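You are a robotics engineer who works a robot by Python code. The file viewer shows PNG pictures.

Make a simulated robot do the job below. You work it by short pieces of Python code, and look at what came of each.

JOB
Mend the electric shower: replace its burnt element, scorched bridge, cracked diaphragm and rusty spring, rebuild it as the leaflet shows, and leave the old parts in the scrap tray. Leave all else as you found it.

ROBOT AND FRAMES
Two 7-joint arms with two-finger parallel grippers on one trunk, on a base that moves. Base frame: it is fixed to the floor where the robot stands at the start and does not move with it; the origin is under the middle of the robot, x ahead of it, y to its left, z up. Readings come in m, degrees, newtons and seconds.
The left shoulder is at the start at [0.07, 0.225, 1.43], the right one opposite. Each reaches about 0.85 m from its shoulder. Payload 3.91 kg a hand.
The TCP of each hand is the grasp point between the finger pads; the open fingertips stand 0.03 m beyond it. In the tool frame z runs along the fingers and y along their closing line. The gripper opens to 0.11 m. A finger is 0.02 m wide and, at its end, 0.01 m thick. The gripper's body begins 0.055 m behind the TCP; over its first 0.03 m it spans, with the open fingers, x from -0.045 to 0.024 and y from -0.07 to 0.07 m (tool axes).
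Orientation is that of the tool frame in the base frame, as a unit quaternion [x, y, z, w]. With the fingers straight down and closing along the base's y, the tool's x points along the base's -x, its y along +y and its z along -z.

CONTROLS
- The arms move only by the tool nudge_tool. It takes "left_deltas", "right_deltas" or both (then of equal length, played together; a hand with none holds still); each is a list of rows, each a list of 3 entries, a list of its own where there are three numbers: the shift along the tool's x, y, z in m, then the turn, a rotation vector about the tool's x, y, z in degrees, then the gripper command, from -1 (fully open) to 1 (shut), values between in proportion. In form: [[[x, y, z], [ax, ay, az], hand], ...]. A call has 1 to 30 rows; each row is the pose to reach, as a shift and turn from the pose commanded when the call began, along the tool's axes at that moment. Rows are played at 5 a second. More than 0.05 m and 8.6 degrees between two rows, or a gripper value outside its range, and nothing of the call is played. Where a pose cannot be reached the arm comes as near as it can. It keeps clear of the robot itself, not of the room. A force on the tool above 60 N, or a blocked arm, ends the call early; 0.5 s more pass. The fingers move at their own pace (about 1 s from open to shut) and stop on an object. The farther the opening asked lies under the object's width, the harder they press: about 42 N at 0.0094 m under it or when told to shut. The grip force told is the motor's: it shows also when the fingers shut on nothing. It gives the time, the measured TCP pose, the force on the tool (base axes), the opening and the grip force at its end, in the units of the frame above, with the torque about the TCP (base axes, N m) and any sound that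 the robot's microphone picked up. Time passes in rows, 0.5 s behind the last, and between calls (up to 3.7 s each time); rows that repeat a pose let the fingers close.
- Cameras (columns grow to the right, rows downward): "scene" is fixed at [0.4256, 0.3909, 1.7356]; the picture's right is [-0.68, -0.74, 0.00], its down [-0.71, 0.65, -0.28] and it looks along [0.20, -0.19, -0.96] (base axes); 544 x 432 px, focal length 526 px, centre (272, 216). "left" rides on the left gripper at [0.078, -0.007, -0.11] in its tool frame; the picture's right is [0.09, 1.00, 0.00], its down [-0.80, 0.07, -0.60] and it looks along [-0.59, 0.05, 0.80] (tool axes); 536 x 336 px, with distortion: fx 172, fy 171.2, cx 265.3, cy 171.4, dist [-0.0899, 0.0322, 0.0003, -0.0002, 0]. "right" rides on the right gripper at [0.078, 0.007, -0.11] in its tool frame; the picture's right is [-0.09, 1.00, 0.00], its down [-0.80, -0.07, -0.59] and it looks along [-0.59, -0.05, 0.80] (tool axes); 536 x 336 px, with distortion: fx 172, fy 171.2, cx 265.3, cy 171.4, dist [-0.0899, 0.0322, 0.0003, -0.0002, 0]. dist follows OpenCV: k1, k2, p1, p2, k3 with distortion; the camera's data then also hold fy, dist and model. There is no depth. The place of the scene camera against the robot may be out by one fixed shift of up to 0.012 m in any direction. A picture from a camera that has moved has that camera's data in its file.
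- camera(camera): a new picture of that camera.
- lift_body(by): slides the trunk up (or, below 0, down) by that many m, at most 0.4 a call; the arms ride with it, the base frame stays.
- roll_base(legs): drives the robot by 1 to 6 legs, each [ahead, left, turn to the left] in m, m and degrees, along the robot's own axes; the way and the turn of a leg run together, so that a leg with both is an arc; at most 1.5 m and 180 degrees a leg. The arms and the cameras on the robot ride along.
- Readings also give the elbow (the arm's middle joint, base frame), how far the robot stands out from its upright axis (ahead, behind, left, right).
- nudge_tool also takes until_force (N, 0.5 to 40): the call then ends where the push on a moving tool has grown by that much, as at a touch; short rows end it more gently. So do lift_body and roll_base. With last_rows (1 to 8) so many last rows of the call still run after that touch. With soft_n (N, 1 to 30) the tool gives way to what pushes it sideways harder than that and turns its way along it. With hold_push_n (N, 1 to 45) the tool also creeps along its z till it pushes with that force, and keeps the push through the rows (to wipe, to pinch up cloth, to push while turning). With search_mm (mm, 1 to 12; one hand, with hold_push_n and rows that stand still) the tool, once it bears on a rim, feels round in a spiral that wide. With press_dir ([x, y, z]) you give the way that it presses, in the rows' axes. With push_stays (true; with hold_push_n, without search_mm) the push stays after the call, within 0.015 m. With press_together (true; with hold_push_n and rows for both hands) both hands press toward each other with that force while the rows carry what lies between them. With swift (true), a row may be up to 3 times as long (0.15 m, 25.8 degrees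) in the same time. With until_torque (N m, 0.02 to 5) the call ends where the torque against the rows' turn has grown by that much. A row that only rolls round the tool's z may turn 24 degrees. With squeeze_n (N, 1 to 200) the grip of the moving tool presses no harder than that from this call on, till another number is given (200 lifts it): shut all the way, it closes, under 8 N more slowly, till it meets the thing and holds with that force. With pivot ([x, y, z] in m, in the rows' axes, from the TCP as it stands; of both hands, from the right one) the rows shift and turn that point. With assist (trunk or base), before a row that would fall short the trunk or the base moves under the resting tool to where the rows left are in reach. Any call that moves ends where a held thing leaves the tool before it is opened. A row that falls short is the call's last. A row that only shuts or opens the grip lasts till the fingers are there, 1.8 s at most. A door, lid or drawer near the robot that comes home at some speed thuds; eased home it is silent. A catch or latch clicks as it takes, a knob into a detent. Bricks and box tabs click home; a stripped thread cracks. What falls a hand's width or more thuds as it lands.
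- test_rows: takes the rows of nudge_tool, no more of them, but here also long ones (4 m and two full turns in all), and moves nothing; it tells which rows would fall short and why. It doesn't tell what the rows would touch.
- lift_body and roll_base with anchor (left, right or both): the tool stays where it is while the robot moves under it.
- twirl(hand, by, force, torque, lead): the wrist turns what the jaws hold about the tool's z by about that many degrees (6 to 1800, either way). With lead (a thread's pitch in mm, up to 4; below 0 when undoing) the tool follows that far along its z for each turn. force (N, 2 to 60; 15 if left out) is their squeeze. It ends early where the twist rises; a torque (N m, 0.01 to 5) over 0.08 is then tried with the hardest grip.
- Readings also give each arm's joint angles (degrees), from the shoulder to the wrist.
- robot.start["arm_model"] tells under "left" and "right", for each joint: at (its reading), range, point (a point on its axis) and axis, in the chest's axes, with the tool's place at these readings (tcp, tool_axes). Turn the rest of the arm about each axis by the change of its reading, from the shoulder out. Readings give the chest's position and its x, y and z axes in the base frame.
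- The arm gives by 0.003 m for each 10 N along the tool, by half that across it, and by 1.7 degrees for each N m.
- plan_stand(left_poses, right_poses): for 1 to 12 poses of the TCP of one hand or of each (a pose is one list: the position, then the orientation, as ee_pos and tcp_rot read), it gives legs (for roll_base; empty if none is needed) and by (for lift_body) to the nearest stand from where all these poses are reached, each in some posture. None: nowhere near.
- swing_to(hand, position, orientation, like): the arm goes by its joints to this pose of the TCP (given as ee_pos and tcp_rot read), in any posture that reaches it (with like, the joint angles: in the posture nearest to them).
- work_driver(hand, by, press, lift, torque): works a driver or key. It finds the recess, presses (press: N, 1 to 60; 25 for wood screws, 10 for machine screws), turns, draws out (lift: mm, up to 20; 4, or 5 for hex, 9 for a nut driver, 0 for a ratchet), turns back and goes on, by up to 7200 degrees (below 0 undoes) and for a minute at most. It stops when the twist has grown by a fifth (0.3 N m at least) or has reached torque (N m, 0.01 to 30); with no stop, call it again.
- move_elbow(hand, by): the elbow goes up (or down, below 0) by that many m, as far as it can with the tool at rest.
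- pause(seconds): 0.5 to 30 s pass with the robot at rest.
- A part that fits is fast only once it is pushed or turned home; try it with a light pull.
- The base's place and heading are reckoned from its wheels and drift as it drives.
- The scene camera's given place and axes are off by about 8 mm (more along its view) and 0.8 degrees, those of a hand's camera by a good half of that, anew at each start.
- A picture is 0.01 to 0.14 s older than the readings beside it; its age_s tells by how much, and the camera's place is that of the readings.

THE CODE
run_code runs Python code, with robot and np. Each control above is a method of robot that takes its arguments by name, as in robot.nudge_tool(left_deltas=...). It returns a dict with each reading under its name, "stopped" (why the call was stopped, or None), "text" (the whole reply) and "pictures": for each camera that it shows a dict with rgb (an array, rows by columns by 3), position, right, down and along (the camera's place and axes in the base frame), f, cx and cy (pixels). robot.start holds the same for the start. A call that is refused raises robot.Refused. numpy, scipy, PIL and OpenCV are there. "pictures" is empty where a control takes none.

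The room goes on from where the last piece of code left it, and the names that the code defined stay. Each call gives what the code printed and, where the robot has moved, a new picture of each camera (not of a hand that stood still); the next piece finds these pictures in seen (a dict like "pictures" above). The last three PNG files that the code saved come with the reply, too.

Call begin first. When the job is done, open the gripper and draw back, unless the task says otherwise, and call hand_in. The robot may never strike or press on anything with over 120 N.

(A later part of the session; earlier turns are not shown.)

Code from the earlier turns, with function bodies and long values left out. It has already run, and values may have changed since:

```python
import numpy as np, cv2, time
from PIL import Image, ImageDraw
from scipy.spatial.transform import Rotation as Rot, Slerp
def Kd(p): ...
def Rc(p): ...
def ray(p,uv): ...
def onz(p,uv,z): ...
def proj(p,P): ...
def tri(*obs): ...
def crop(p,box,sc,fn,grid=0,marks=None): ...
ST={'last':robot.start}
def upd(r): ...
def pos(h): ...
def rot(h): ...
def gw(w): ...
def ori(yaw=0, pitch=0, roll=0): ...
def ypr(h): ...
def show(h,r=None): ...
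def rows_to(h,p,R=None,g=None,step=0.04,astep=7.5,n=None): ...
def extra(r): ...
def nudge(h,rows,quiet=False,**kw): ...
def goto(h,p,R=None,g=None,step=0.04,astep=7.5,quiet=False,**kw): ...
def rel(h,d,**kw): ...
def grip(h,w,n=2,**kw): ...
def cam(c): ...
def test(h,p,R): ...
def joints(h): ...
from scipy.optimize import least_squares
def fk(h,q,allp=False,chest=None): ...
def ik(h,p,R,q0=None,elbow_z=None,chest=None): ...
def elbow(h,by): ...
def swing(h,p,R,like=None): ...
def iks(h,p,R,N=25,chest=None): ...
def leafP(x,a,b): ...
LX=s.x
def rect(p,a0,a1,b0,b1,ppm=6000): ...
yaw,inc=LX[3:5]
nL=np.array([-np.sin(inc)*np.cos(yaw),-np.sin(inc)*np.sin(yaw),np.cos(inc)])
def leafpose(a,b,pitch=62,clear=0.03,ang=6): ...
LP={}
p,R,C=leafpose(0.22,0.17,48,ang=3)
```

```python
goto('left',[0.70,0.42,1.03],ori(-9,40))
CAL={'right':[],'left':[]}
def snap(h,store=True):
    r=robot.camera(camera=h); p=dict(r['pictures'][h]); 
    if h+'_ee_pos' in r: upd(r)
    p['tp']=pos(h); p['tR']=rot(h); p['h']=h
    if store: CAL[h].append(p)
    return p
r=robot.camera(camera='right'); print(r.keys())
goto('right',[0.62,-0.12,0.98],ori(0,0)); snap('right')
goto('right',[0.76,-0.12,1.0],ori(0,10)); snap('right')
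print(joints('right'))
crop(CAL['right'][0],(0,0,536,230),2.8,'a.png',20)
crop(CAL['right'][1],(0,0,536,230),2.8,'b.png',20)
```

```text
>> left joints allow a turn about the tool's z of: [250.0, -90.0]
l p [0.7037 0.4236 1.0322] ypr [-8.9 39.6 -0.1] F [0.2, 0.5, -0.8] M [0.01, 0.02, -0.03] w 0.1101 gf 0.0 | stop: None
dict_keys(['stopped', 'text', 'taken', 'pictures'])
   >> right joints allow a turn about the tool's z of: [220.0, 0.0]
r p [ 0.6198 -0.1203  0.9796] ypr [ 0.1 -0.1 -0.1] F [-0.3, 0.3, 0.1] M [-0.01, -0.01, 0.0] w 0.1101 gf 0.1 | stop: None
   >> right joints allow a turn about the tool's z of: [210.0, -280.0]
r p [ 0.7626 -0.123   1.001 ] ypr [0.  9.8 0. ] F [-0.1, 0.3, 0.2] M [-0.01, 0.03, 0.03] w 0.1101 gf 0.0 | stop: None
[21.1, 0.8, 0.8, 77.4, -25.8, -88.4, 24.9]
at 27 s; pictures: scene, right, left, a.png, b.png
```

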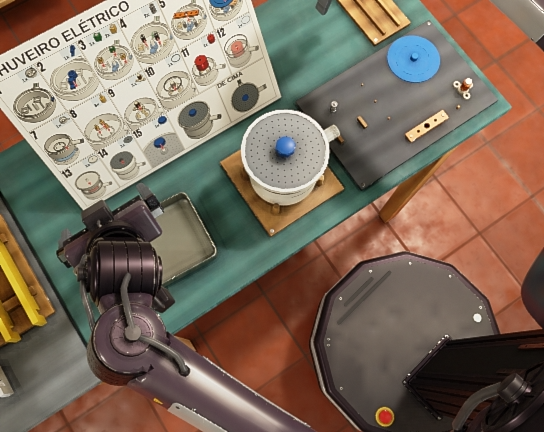

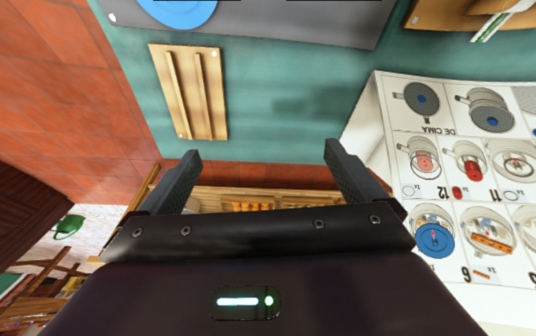

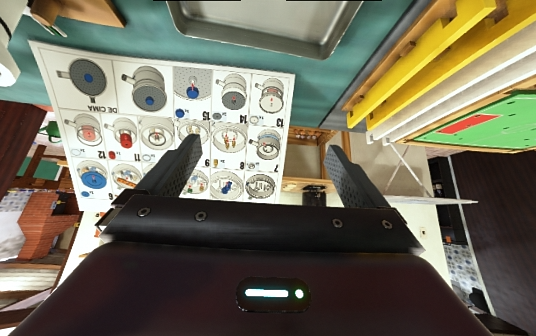

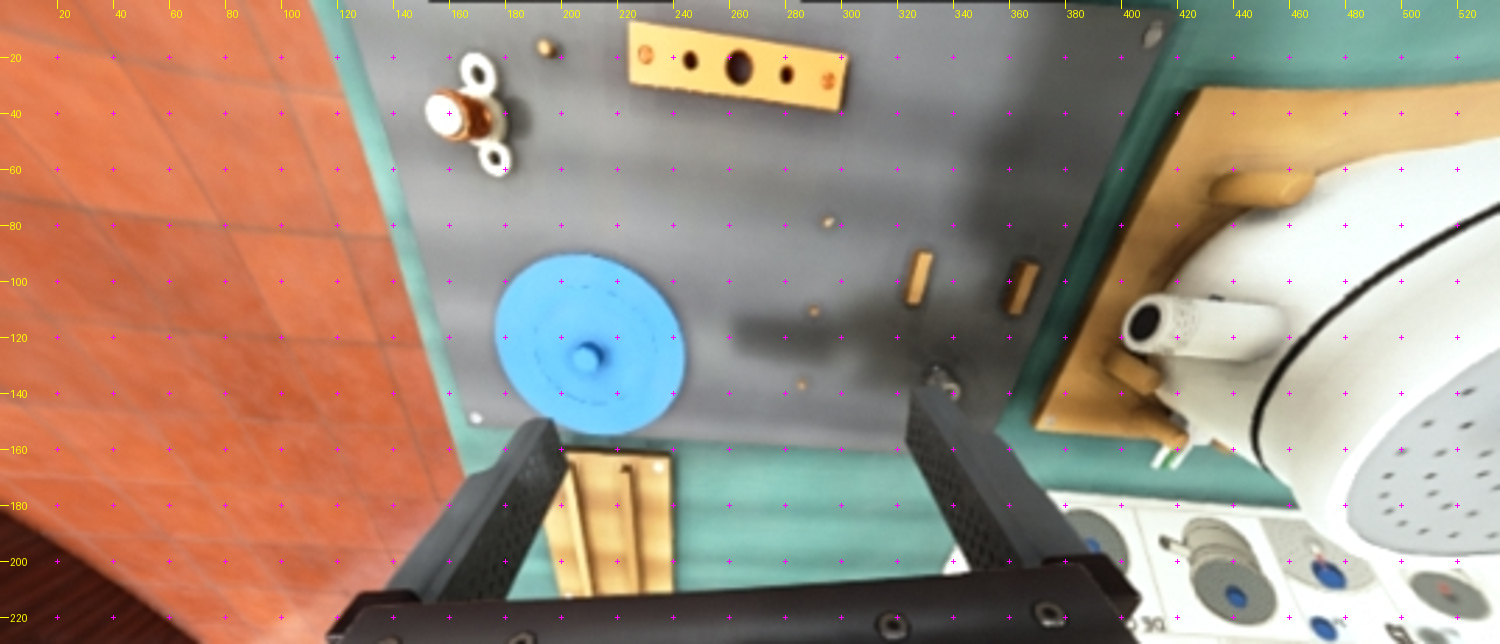

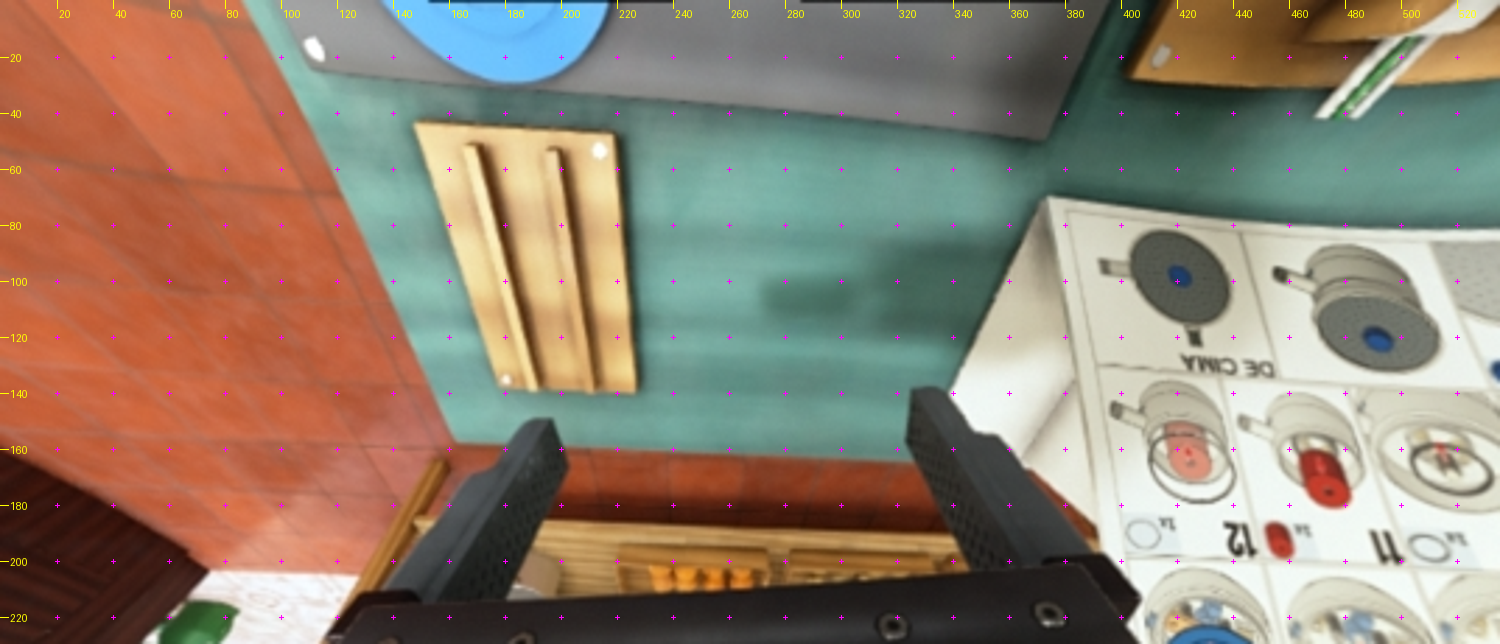

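```python
def campose(Q,yaw,pitch=0,dist=0.22,ang=16,h='right',roll=0):
    R=ori(yaw,pitch,roll); M=R.as_matrix()
    v=M@np.array([-np.sin(np.radians(ang)),0,np.cos(np.radians(ang))])
    C=np.array(Q)-v*dist
    return C-M@np.array([0.078,0.007 if h=='right' else -0.007,-0.11]),R
Q=[0.585,-0.15,0.835]
for yaw_,pit,d in [(0,0,0.25),(-50,0,0.24),(-100,0,0.24),(-150,0,0.24)]:
    p,R=campose(Q,yaw_,pit,d); goto('right',p,R); robot.pause(seconds=0.5); upd(robot.pause(seconds=0.5)); snap('right'); print(joints('right'))
ims=[Image.fromarray(p['rgb'][:220]) for p in CAL['right'][2:]]
def sheet(ims,cols,fn,sc=1):
    w,h=ims[0].size; W=Image.new('RGB',(w*cols,h*((len(ims)+cols-1)//cols)))
    for i,m in enumerate(ims): W.paste(m,(w*(i%cols),h*(i//cols)))
    if sc!=1: W=W.resize((int(W.width*sc),int(W.height*sc)),Image.BICUBIC)
    W.save(fn)
sheet(ims,2,'a.png',1.4)
```

```text
>> right joints allow a turn about the tool's z of: [220.0, 0.0]
r p [ 0.5906 -0.1525  0.9643] ypr [-0.   0.5  0.2] F [0.6, -0.3, -0.4] M [0.05, 0.01, 0.01] w 0.1101 gf 0.0 | stop: None
[-5.3, -6.1, 11.8, 103.3, -34.4, -97.7, 21.8]
   >> right joints allow a turn about the tool's z of: [180.0, -50.0]
r p [ 0.5898 -0.1652  0.9555] ypr [-50.3  -0.1  -0.2] F [-0.1, -0.1, 0.3] M [0.0, -0.02, 0.01] w 0.1101 gf 0.0 | stop: None
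[-7.1, -1.9, 6.3, 103.1, -11.6, -95.9, 55.2]
   >> right joints allow a turn about the tool's z of: [130.0, -100.0]
r p [ 0.5757 -0.16    0.9562] ypr [-100.    -0.3    0.1] F [-0.4, -0.1, 0.3] M [-0.05, 0.03, 0.0] w 0.1101 gf 0.0 | stop: None
[-10.3, 0.9, -0.6, 105.9, 11.5, -95.4, 89.2]
   >> right joints allow a turn about the tool's z of: [70.0, -150.0]
r p [ 0.5682 -0.1494  0.9551] ypr [-150.2   -0.     0. ] F [-0.4, -0.4, 0.2] M [-0.01, -0.02, -0.04] w 0.1101 gf 0.0 | stop: None
[-9.8, 4.8, -8.6, 105.8, 31.0, -96.2, 128.6]
at 38 s; pictures: scene, right, a.png
```

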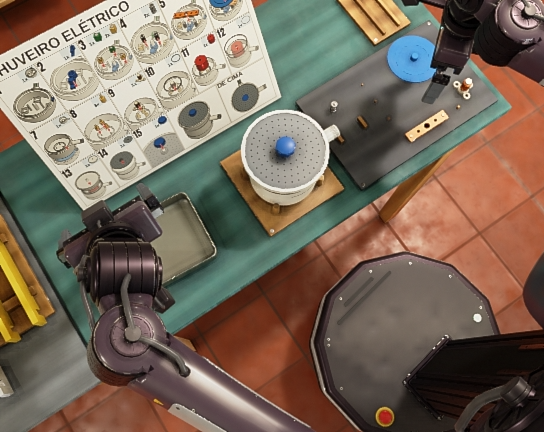

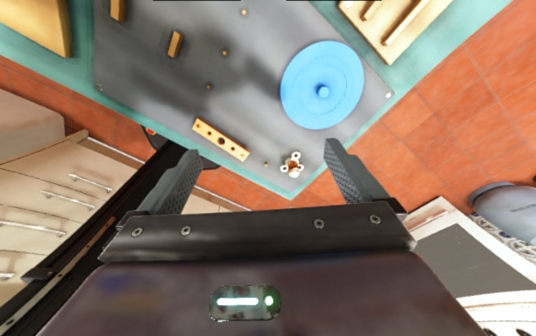

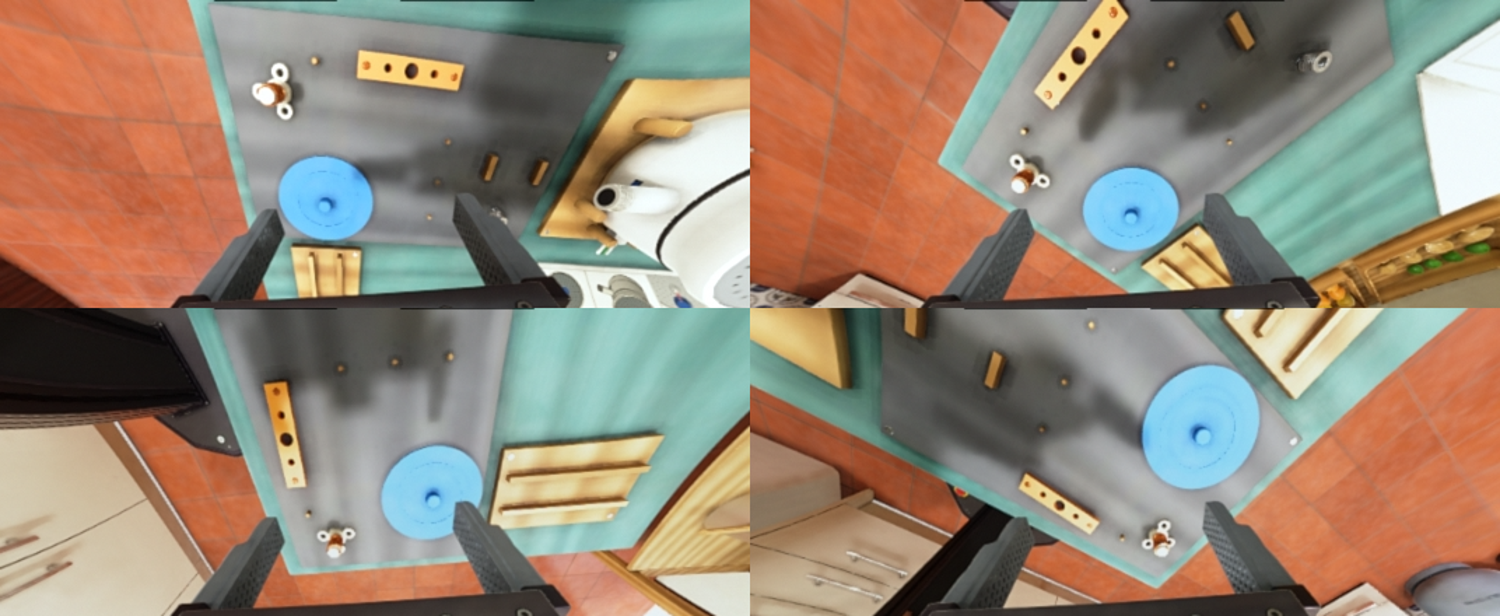

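```python
def settle(t=0.5): return upd(robot.pause(seconds=t))
Q=[0.58,-0.17,0.835]
for yaw_,pit,rol,d in [(-150,-20,0,0.22),(-90,-20,0,0.21),(-40,0,22,0.23),(-20,25,0,0.22),(30,20,-15,0.22)]:
    p,R=campose(Q,yaw_,pit,d,roll=rol); 
    goto('right',p,R); settle(); snap('right'); print(p,joints('right'))
sheet([Image.fromarray(p['rgb'][:220]) for p in CAL['right'][6:]],2,'a.png',1.4)
```

```text
>> right hand out of reach, approached as far as the arm can: row 2 (row 2: the arm would meet the robot's body; short by 0.016 m and 5.0 degrees) / right joints allow a turn about the tool's z of: [80.0, -360.0]
r p [ 0.5548 -0.165   0.9432] ypr [-150.    -8.1    0. ] F [-0.4, -0.1, 0.4] M [0.02, 0.0, 0.01] w 0.1101 gf 0.1 | stop: None
[ 0.5323 -0.1894  0.9244] [-16.4, -8.6, 4.5, 109.9, 27.6, -85.5, 115.2]
   >> right hand out of reach, approached as far as the arm can: row 1 (row 1: the arm would meet the robot's body; short by 0.006 m and 6.0 degrees) / right joints allow a turn about the tool's z of: [80.0, -360.0]
r p [ 0.5554 -0.1664  0.9427] ypr [-149.1   -8.7    0. ] F [-0.6, 0.0, -0.4] M [-0.01, 0.0, 0.0] w 0.1101 gf 0.0 | stop: None
[ 0.573  -0.2203  0.9144] [-16.2, -9.7, 5.8, 109.8, 26.6, -85.3, 113.6]
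   >> right joints allow a turn about the tool's z of: [0.0, -20.0] / stops so far: 1 / stopped in row 5 (right hand): the arm was blocked (arm near the robot's body); the commanded pose is now the measured one
r p [ 0.5573 -0.173   0.9431] ypr [-128.8   -8.2    4.1] F [-0.1, 0.6, -0.3] M [0.02, 0.02, -0.02] w 0.1101 gf 0.0 | stop: stopped in row 5 (right hand): the arm was blocked (arm near the robot's body); the commanded pose is now the measured one
[ 0.5603 -0.2162  0.9354] [-14.0, -9.5, 3.9, 109.2, 43.6, -85.0, 78.8]
   >> right joints allow a turn about the tool's z of: [90.0, -340.0] / stops so far: 1
r p [ 0.5518 -0.1688  0.9338] ypr [-19.8  25.2  -0.3] F [-0.2, 0.9, 0.9] M [0.0, 0.0, -0.02] w 0.1101 gf 0.0 | stop: None
[ 0.5521 -0.1673  0.9343] [-25.8, 26.5, -16.5, 115.2, 8.9, -64.8, 40.9]
   >> right joints allow a turn about the tool's z of: [110.0, -280.0] / stops so far: 1
r p [ 0.5561 -0.1621  0.9337] ypr [ 30.2  20.3 -14.6] F [-0.6, -0.7, -0.5] M [0.03, -0.01, -0.02] w 0.1101 gf 0.1 | stop: None
[ 0.5548 -0.162   0.9347] [-23.2, 35.4, -15.3, 115.1, -15.9, -59.8, 22.5]
at 49 s; pictures: scene, right, a.png
```

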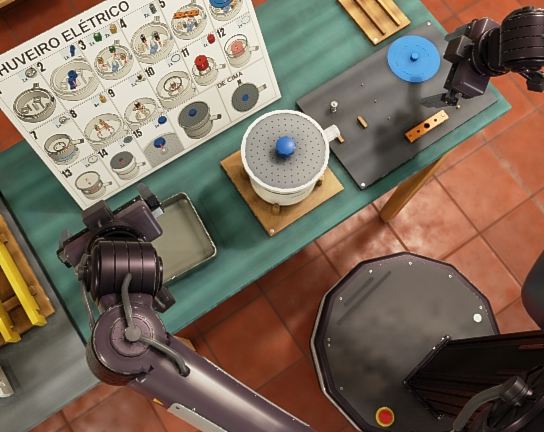

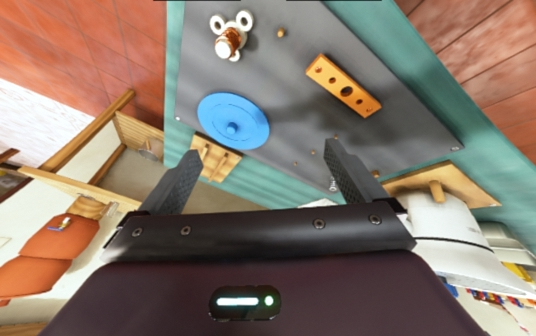

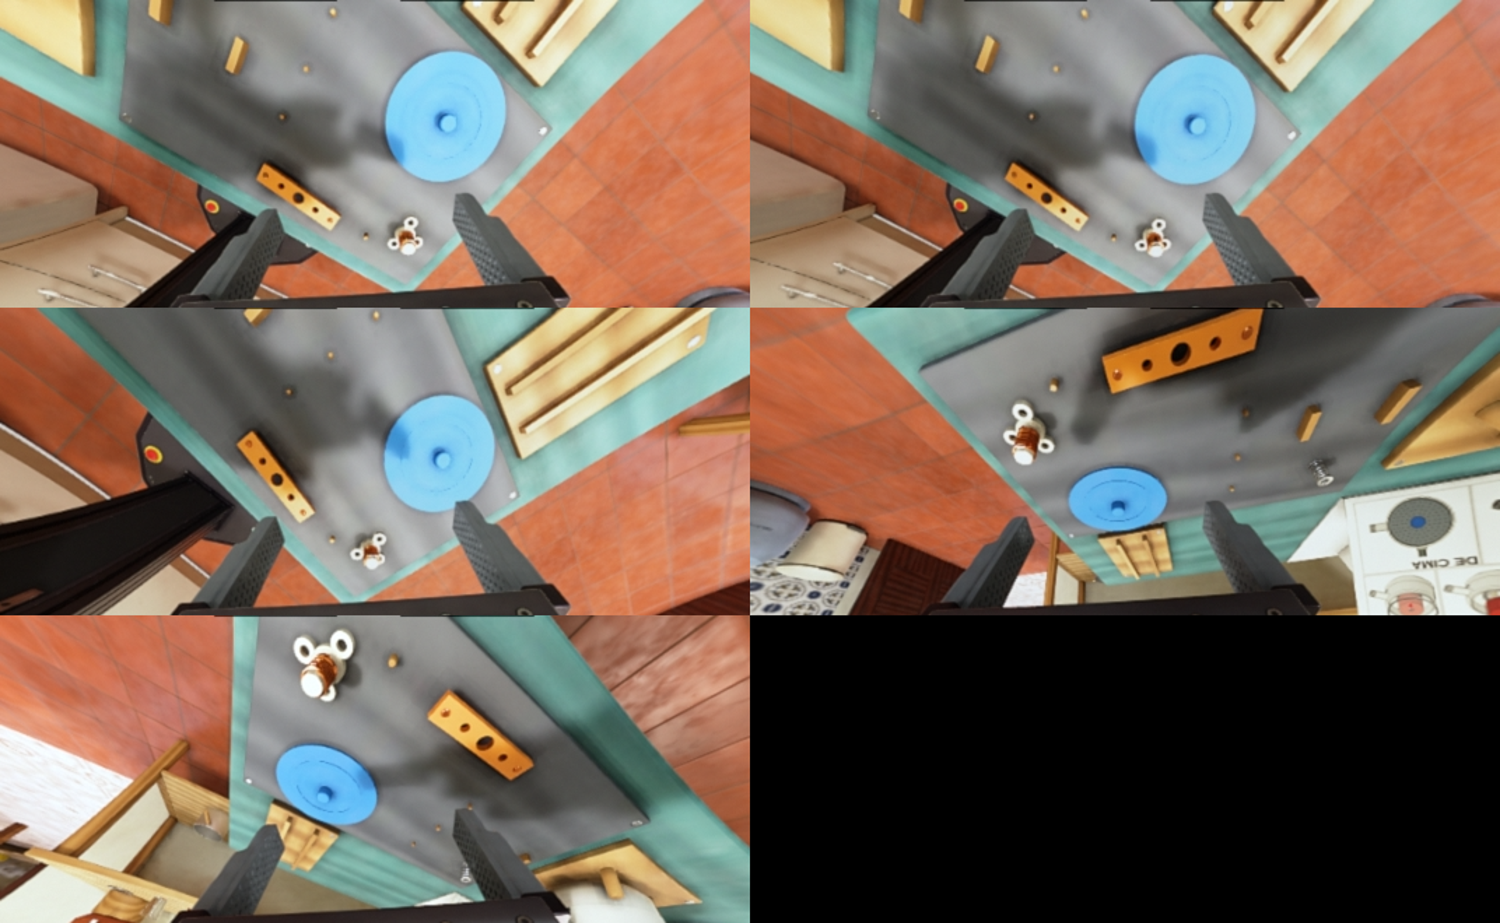

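```python
r=robot.test_rows(right_deltas=rows_to('right',[0.62,-0.12,1.0],ori(0))); print({k:v for k,v in r.items() if k!='pictures'})
C=CAL['right']
# check nominal mount from given data
for p in C[:4]:
    M=p['tR'].as_matrix(); print(M.T@(p['position']-p['tp']), (M.T@Rc(p)).round(4).T.ravel())
v=C[0]
F0={'h1':onz(v,(246,21),.842),'hc':onz(v,(263.5,23),.842),'h2':onz(v,(280.5,26),.842),'e1':onz(v,(170,26),.845),'e2':onz(v,(176,56),.845),'s1':onz(v,(411,11),.834),'s2':onz(v,(169,149),.834),'s3':onz(v,(234,166),.836)}
F0['h1']=tri((C[0],(246,21)),(C[4],(291/1.4,(462-308)/1.4)))[0]
print(F0)
def patch(p,uv,r=12,sc=6,marks=None):
    u,v=int(round(uv[0])),int(round(uv[1]))
    return crop(p,(u-r,v-r,u+r,v+r),sc,None,marks=marks)
ims=[]
for p in C:
    for k,X in F0.items():
        uv=proj(p,X); uv=np.clip(uv,-100,700); ims.append(patch(p,uv,10,5,[uv]))
sheet(ims,len(F0),'a.png')
```

```text
{'stopped': None, 'text': 'every row is in reach', 'every row is in reach': ''}
[ 0.0785  0.0057 -0.109 ] [-0.0894  0.9959 -0.0014 -0.801  -0.0727 -0.5943 -0.592  -0.052   0.8043]
[ 0.0785  0.0046 -0.1092] [-0.087   0.9963 -0.0014 -0.8001 -0.0707 -0.5956 -0.5935 -0.0507  0.8033]
[ 0.0776  0.0075 -0.1103] [-0.0887  0.9961 -0.0015 -0.8011 -0.0722 -0.5942 -0.592  -0.0515  0.8044]
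[ 0.0773  0.0078 -0.1096] [-0.0883  0.996  -0.0043 -0.8005 -0.0735 -0.5949 -0.5927 -0.0492  0.8038]
{'h1': array([ 0.5102, -0.1303,  0.8432]), 'hc': array([ 0.5149, -0.1144,  0.842 ]), 'h2': array([ 0.5192, -0.0954,  0.842 ]), 'e1': array([ 0.5075, -0.2193,  0.845 ]), 'e2': array([ 0.536 , -0.2234,  0.845 ]), 's1': array([0.5179, 0.0522, 0.834 ]), 's2': array([ 0.6659, -0.2919,  0.834 ]), 's3': array([ 0.7099, -0.1856,  0.836 ])}
at 49 s; pictures: scene, a.png
```

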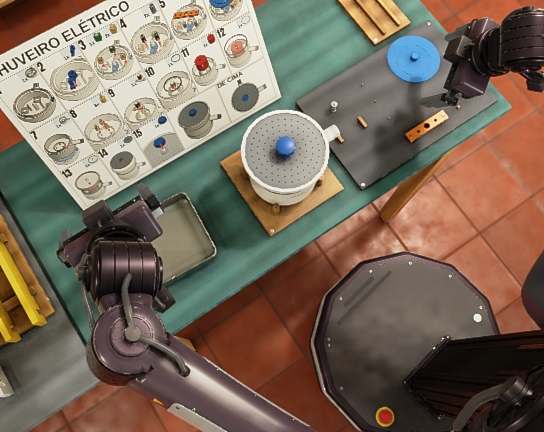

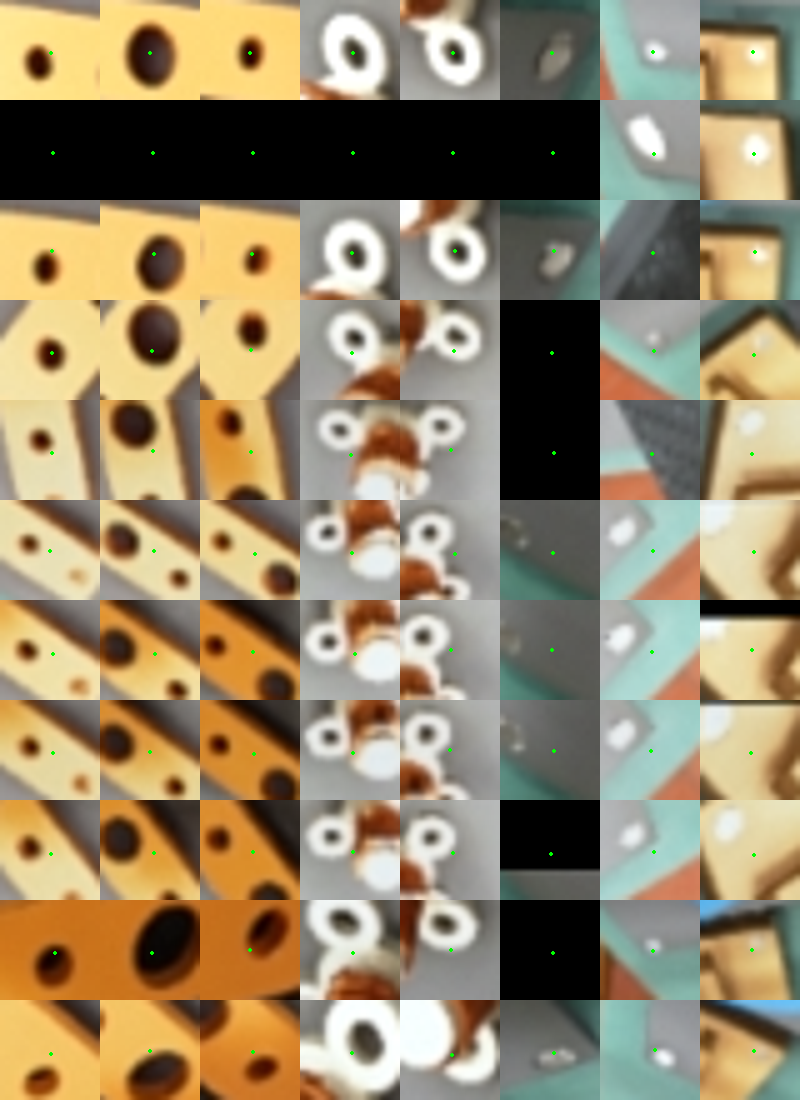

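```python
from scipy import ndimage as ndi
def blob(p,uv,dark=True,r=7,ch=None,frac=0.5):
    img=p['rgb'].astype(float); g=img.mean(2) if ch is None else img[...,ch]
    up=5;u,v=int(round(uv[0])),int(round(uv[1]))
    if u-r<0 or v-r<0 or u+r>=g.shape[1] or v+r>=g.shape[0]:
        g=np.pad(g,r+2,mode='edge'); off=r+2
    else: off=0
    w=g[v+off-r:v+off+r+1,u+off-r:u+off+r+1]
    w=cv2.resize(w,None,fx=up,fy=up,interpolation=cv2.INTER_CUBIC)
    if not dark: w=-w
    sx,sy=int((uv[0]-u+r+.5)*up),int((uv[1]-v+r+.5)*up)
    c=w[max(0,sy-4):sy+5,max(0,sx-4):sx+5]; lo=c.min(); iy,ix=np.unravel_index(c.argmin(),c.shape); sy,sx=max(0,sy-4)+iy,max(0,sx-4)+ix
    hi=np.percentile(w,75)
    lab,n=ndi.label(w<lo+(hi-lo)*frac); m=lab==lab[sy,sx]
    ys,xs=np.nonzero(m)
    return np.array([(xs.mean()+.5)/up-.5+u-r,(ys.mean()+.5)/up-.5+v-r])
picks={0:{'h1':(38,62),'hc':(150,56),'h2':(250,53),'e1':(355,55),'e2':(455,54),'s2':(655,51),'s3':(755,52)},
2:{'h1':(46,268),'hc':(160,263),'h2':(257,259),'e1':(355,255),'e2':(457,253),'s3':(759,254)},
3:{'h1':(50,354),'hc':(154,335),'h2':(252,330),'e1':(353,338),'e2':(456,336)},
4:{'h1':(40,440),'hc':(134,425),'h2':(230,422),'e1':(339,430),'e2':(441,426),'s3':(751,422)},
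5:{'h1':(29,543),'hc':(121,540),'h2':(222,541),'e1':(328,532),'e2':(430,532),'s2':(621,531)},
6:{'h1':(27,650),'hc':(117,648),'h2':(215,645),'e1':(328,642),'e2':(424,636),'s2':(620,636)},
7:{'h1':(30,746),'hc':(116,744),'h2':(219,745),'e1':(329,737),'e2':(426,734),'s2':(620,734)},
8:{'h1':(29,848),'hc':(122,840),'h2':(218,838),'e1':(331,836),'e2':(431,837),'s2':(632,835),'s3':(727,823)},
9:{'h1':(54,965),'hc':(166,942),'h2':(268,934),'e1':(344,922),'e2':(450,924),'s2':(653,945)},
10:{'h1':(42,1081),'hc':(159,1073),'h2':(261,1068),'e1':(367,1041),'s2':(663,1057)}}
keys=list(F0); OBS=[]
for i,d in picks.items():
    for k,(x,y) in d.items():
        uv=proj(C[i],F0[k]); u0,v0=int(round(uv[0]))-10,int(round(uv[1]))-10
        q=np.array([u0+(x-100*keys.index(k))/5-.5,v0+(y-100*i)/5-.5])
        if k[0]=='h' : q2=blob(C[i],q,True,9 if k=='hc' else 5,0,0.65)
        elif k[0]=='e': q2=blob(C[i],q,True,4,None,0.5)
        else: q2=q
        if np.linalg.norm(q2-q)>0.8: print(i,k,q2-q); q2=q
        OBS.append((i,k,q2))
NOM={}
for h,sg in (('right',1),('left',-1)):
    p=robot.start['pictures'][h]; M=Rot.from_quat(robot.start[h+'_tcp_rot']).as_matrix()
def corr(p,x):
    q=dict(p); R=Rc(p); R2=R@Rot.from_rotvec(x[3:6]).as_matrix()
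    q['position']=np.array(p['position'])+R@x[:3]; q['right'],q['down'],q['along']=R2.T
    return q
def ba(C,OBS,keys,X0,x0=np.zeros(6),fixf=True):
    def f(z):
        x=z[:6];X=z[6:].reshape(-1,3)
        e=[proj(corr(C[i],x),X[keys.index(k)])-uv for i,k,uv in OBS]
        return np.concatenate(e+[x[:3]/0.004*0.3,x[3:]/0.008*0.3])
    s=least_squares(f,np.concatenate([x0,np.ravel(X0)]),loss='soft_l1',f_scale=0.5,x_scale=0.001)
    cov=np.linalg.inv(s.jac.T@s.jac)*np.mean(s.fun**2)
    return s,np.sqrt(np.diag(cov))
ks=[k for k in keys if k!='s1']
s,sd=ba(C,[o for o in OBS if o[0]!=0],ks,[F0[k] for k in ks])
print(s.x[:3],np.degrees(s.x[3:6]),sd[:3],np.degrees(sd[3:6]),np.sqrt(np.mean(s.fun**2)))
for k,X in zip(ks,s.x[6:].reshape(-1,3)): print(k,X)
O2=[o for o in OBS if o[0]!=0]; E=s.fun[:-6].reshape(-1,2)
for i in picks:
    if i: print(i,np.array([e for o,e in zip(O2,E) if o[0]==i]).round(1).tolist())
```

```text
9 hc [0.6023 0.7604]
9 e2 [-1.1642  0.0208]
10 hc [-0.2023  0.9172]
[ 0.0028 -0.006   0.0012] [-0.6897  0.3207  0.1587] [0.0009 0.0012 0.0021] [0.2326 0.3523 0.406 ] 0.394463299082099
h1 [ 0.5128 -0.127   0.84  ]
hc [ 0.5162 -0.1078  0.8369]
h2 [ 0.5202 -0.0887  0.8357]
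e1 [ 0.5072 -0.217   0.8313]
e2 [ 0.537  -0.221   0.8315]
s2 [ 0.6695 -0.2872  0.8271]
s3 [ 0.7179 -0.1801  0.8236]
2 [[0.7, 0.5], [0.5, 0.2], [0.7, 0.6], [0.1, 0.3], [0.2, 0.6], [0.5, -0.4]]
3 [[-0.4, -0.0], [-0.1, -0.3], [0.0, -0.5], [-0.4, 0.1], [-0.1, 0.2]]
4 [[-0.5, 0.9], [-0.5, 0.9], [-0.7, 0.9], [-0.2, 0.7], [-0.1, 0.5], [-0.3, 0.1]]
5 [[-0.3, 0.2], [-0.4, 0.2], [-0.5, 0.3], [-0.1, 0.3], [-0.0, 0.3], [0.8, 0.2]]
6 [[0.6, -0.4], [0.8, -0.4], [0.7, -0.3], [0.1, -0.7], [0.2, -0.4], [0.0, 0.1]]
7 [[0.0, 0.0], [0.3, 0.1], [0.1, 0.1], [-0.3, 0.1], [-0.4, 0.1], [-0.1, 0.2]]
8 [[0.1, -0.1], [0.2, -0.1], [0.0, -0.3], [-0.1, -0.3], [-0.1, -0.4], [-0.1, -0.3], [0.6, -0.1]]
9 [[0.3, -0.2], [0.5, -0.1], [0.0, 0.0], [0.7, -0.3], [-0.3, -0.3], [0.8, -0.5]]
10 [[-0.3, -0.2], [-0.5, -0.2], [-0.6, -0.5], [-0.6, -0.1], [-0.1, 0.1]]
at 49 s; pictures: none, as the robot has not moved
```

```python
for p in C[2:]:
    M=p['tR'].as_matrix(); print(M.T@(p['position']-p['tp']), Rot.from_matrix(M.T@Rc(p)).as_euler('zyx',degrees=True).round(2),p['age_s'])
Mn=Rot.from_matrix(np.array([p['tR'].as_matrix().T@Rc(p) for p in C[2:]])).mean().as_matrix()
tn=np.mean([p['tR'].as_matrix().T@(p['position']-p['tp']) for p in C[2:]],0); print(tn,Mn)
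def fromtcp(p,w=1.0):
    q=dict(p); M=p['tR'].as_matrix(); q['position']=(p['tp']+M@tn)*w+(1-w)*p['position']
    R=Rot.from_matrix([M@Mn,Rc(p)]).mean([w+1e-9,1-w+1e-9]).as_matrix(); q['right'],q['down'],q['along']=R.T; return q
for w in (0,0.5,1):
    s,sd=ba([fromtcp(p,w) for p in C],O2,ks,[F0[k] for k in ks])
    print(w,s.x[:3],np.degrees(s.x[3:6]),np.sqrt(np.mean(s.fun**2)),s.x[8::3])
```

```text
[ 0.0776  0.0075 -0.1103] [ 96.32 -36.3    3.66] 0.032
[ 0.0773  0.0078 -0.1096] [ 96.3  -36.35   3.5 ] 0.041
[ 0.0789  0.0059 -0.1094] [ 96.42 -36.33   3.78] 0.033
[ 0.0776  0.0069 -0.1101] [ 96.3  -36.31   3.72] 0.042
[ 0.0762  0.0052 -0.1101] [ 96.15 -36.19   3.5 ] 0.036
[ 0.0784  0.0075 -0.111 ] [ 96.21 -36.35   3.88] 0.039
[ 0.0776  0.0075 -0.1102] [ 96.21 -36.35   3.71] 0.022
[ 0.0785  0.0069 -0.1118] [ 96.34 -36.27   3.81] 0.028
[ 0.0773  0.0085 -0.1109] [ 96.26 -36.34   3.82] 0.035
[ 0.0777  0.0071 -0.1104] [[-0.0881 -0.801  -0.5922]
 [ 0.9961 -0.0711 -0.0521]
 [-0.0003 -0.5945  0.8041]]
0 [ 0.0028 -0.0061  0.0012] [-0.6891  0.3203  0.1542] 0.39306830550527694 [0.84   0.8369 0.8358 0.8313 0.8315 0.8271 0.8236]
0.5 [ 0.0028 -0.0056  0.0048] [-0.5032  0.3745  0.1107] 0.3768159171278075 [0.842  0.8389 0.8379 0.8331 0.8337 0.8285 0.8263]
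1 [ 0.0022 -0.0047  0.0071] [-0.2896  0.5886 -0.0352] 0.5059520011594933 [0.8436 0.8405 0.8395 0.8347 0.8356 0.8295 0.829 ]
at 49 s; pictures: none, as the robot has not moved
```

```python
class Short(Exception): pass
def goto(h,p,R=None,g=None,step=0.04,astep=7.5,quiet=False,check=True,**kw):
    rows=rows_to(h,p,R,g,step,astep)
    if len(rows)>30: raise Short('too many rows')
    if check:
        t=robot.test_rows(**{h+'_deltas':rows})
        if 'every row is in reach' not in t['text']: raise Short(t['text'])
    return nudge(h,rows,quiet=quiet,**kw)
def extra(r):
    L=[l for l in r['text'].split('\n') if not any(l.startswith(k) for k in ('left_','right_','time_s','trunk travel','robot x','stands','chest')) and 'joints allow' not in l]
    L=[l for l in L if l.strip()]
    if L: print('   >>',' / '.join(L))
goto('right',[0.64,-0.22,0.99],ori(-9,0))
goto('left',[0.68,0.36,1.06],ori(-9,40))
r=upd(robot.roll_base(legs=[[0,0.11,0]])); extra(r); print(r['robot x, y, heading']); show('right'); show('left')
goto('right',[0.72,-0.10,0.95],ori(-9,0))
FI=[]
for w in (0.11,0.06,0.03,0.0):
    grip('right',w); settle(); p=snap('right',False); p['w']=ST['last']['right_grip_width']; FI.append(p)
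grip('right',0.11)
sheet([crop(p,(180,130,350,220),8,None,10) for p in FI[:2]],1,'a.png')
sheet([crop(p,(180,130,350,220),8,None,10) for p in FI[2:]],1,'b.png')
```

```text
>> stops so far: 1
r p [ 0.6397 -0.2173  0.9928] ypr [-9.2  0.2 -0.1] F [0.4, 0.5, -0.2] M [0.0, 0.04, 0.01] w 0.1101 gf 0.1 | stop: None
   >> stops so far: 1
l p [0.6778 0.3594 1.0587] ypr [-8.9 40.1  0.1] F [-0.1, 0.5, -0.4] M [-0.01, 0.02, -0.01] w 0.1101 gf 0.0 | stop: None
   >> stops so far: 1
[0.1758, 0.1888, 0.1]
r p [ 0.641  -0.1091  0.9931] ypr [-9.2  0.2 -0.1] F [-0.2, 0.3, 0.4] M [-0.02, 0.01, -0.03] w 0.1101 gf 0.0 | stop: None
l p [0.678  0.4704 1.0579] ypr [-8.9 40.1 -0. ] F [0.1, -0.1, 0.2] M [0.0, -0.03, 0.02] w 0.1101 gf 0.0 | stop: None
   >> stops so far: 1
r p [ 0.7196 -0.1011  0.9501] ypr [-9.1  0.  -0.1] F [-0.2, -0.8, -0.1] M [-0.01, 0.02, -0.01] w 0.1101 gf 0.0 | stop: None
   >> stops so far: 1
r p [ 0.7197 -0.1014  0.9502] ypr [-9.3  0.1 -0.2] F [0.2, 1.3, 1.0] M [0.01, 0.0, 0.0] w 0.1101 gf 0.1 | stop: None
   >> stops so far: 1
r p [ 0.7196 -0.1016  0.9504] ypr [-9.2  0.  -0.1] F [0.1, 0.5, -0.8] M [-0.05, 0.02, -0.02] w 0.0607 gf 0.1 | stop: None
   >> stops so far: 1
r p [ 0.7195 -0.1014  0.9495] ypr [-9.2  0.  -0.1] F [-0.3, -0.3, 0.2] M [0.0, 0.02, -0.02] w 0.0303 gf 0.0 | stop: None
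   >> stops so far: 1
r p [ 0.72   -0.1018  0.9494] ypr [-9.2 -0.1 -0.1] F [-0.5, 0.9, 0.4] M [0.01, 0.02, -0.01] w 0.0002 gf 29.3 | stop: None
   >> stops so far: 1
r p [ 0.7196 -0.1019  0.9492] ypr [-8.8  0.1  0.2] F [0.7, -0.6, 0.5] M [-0.03, 0.02, -0.02] w 0.1104 gf 0.1 | stop: None
at 66 s; pictures: scene, right, left, a.png, b.png
```

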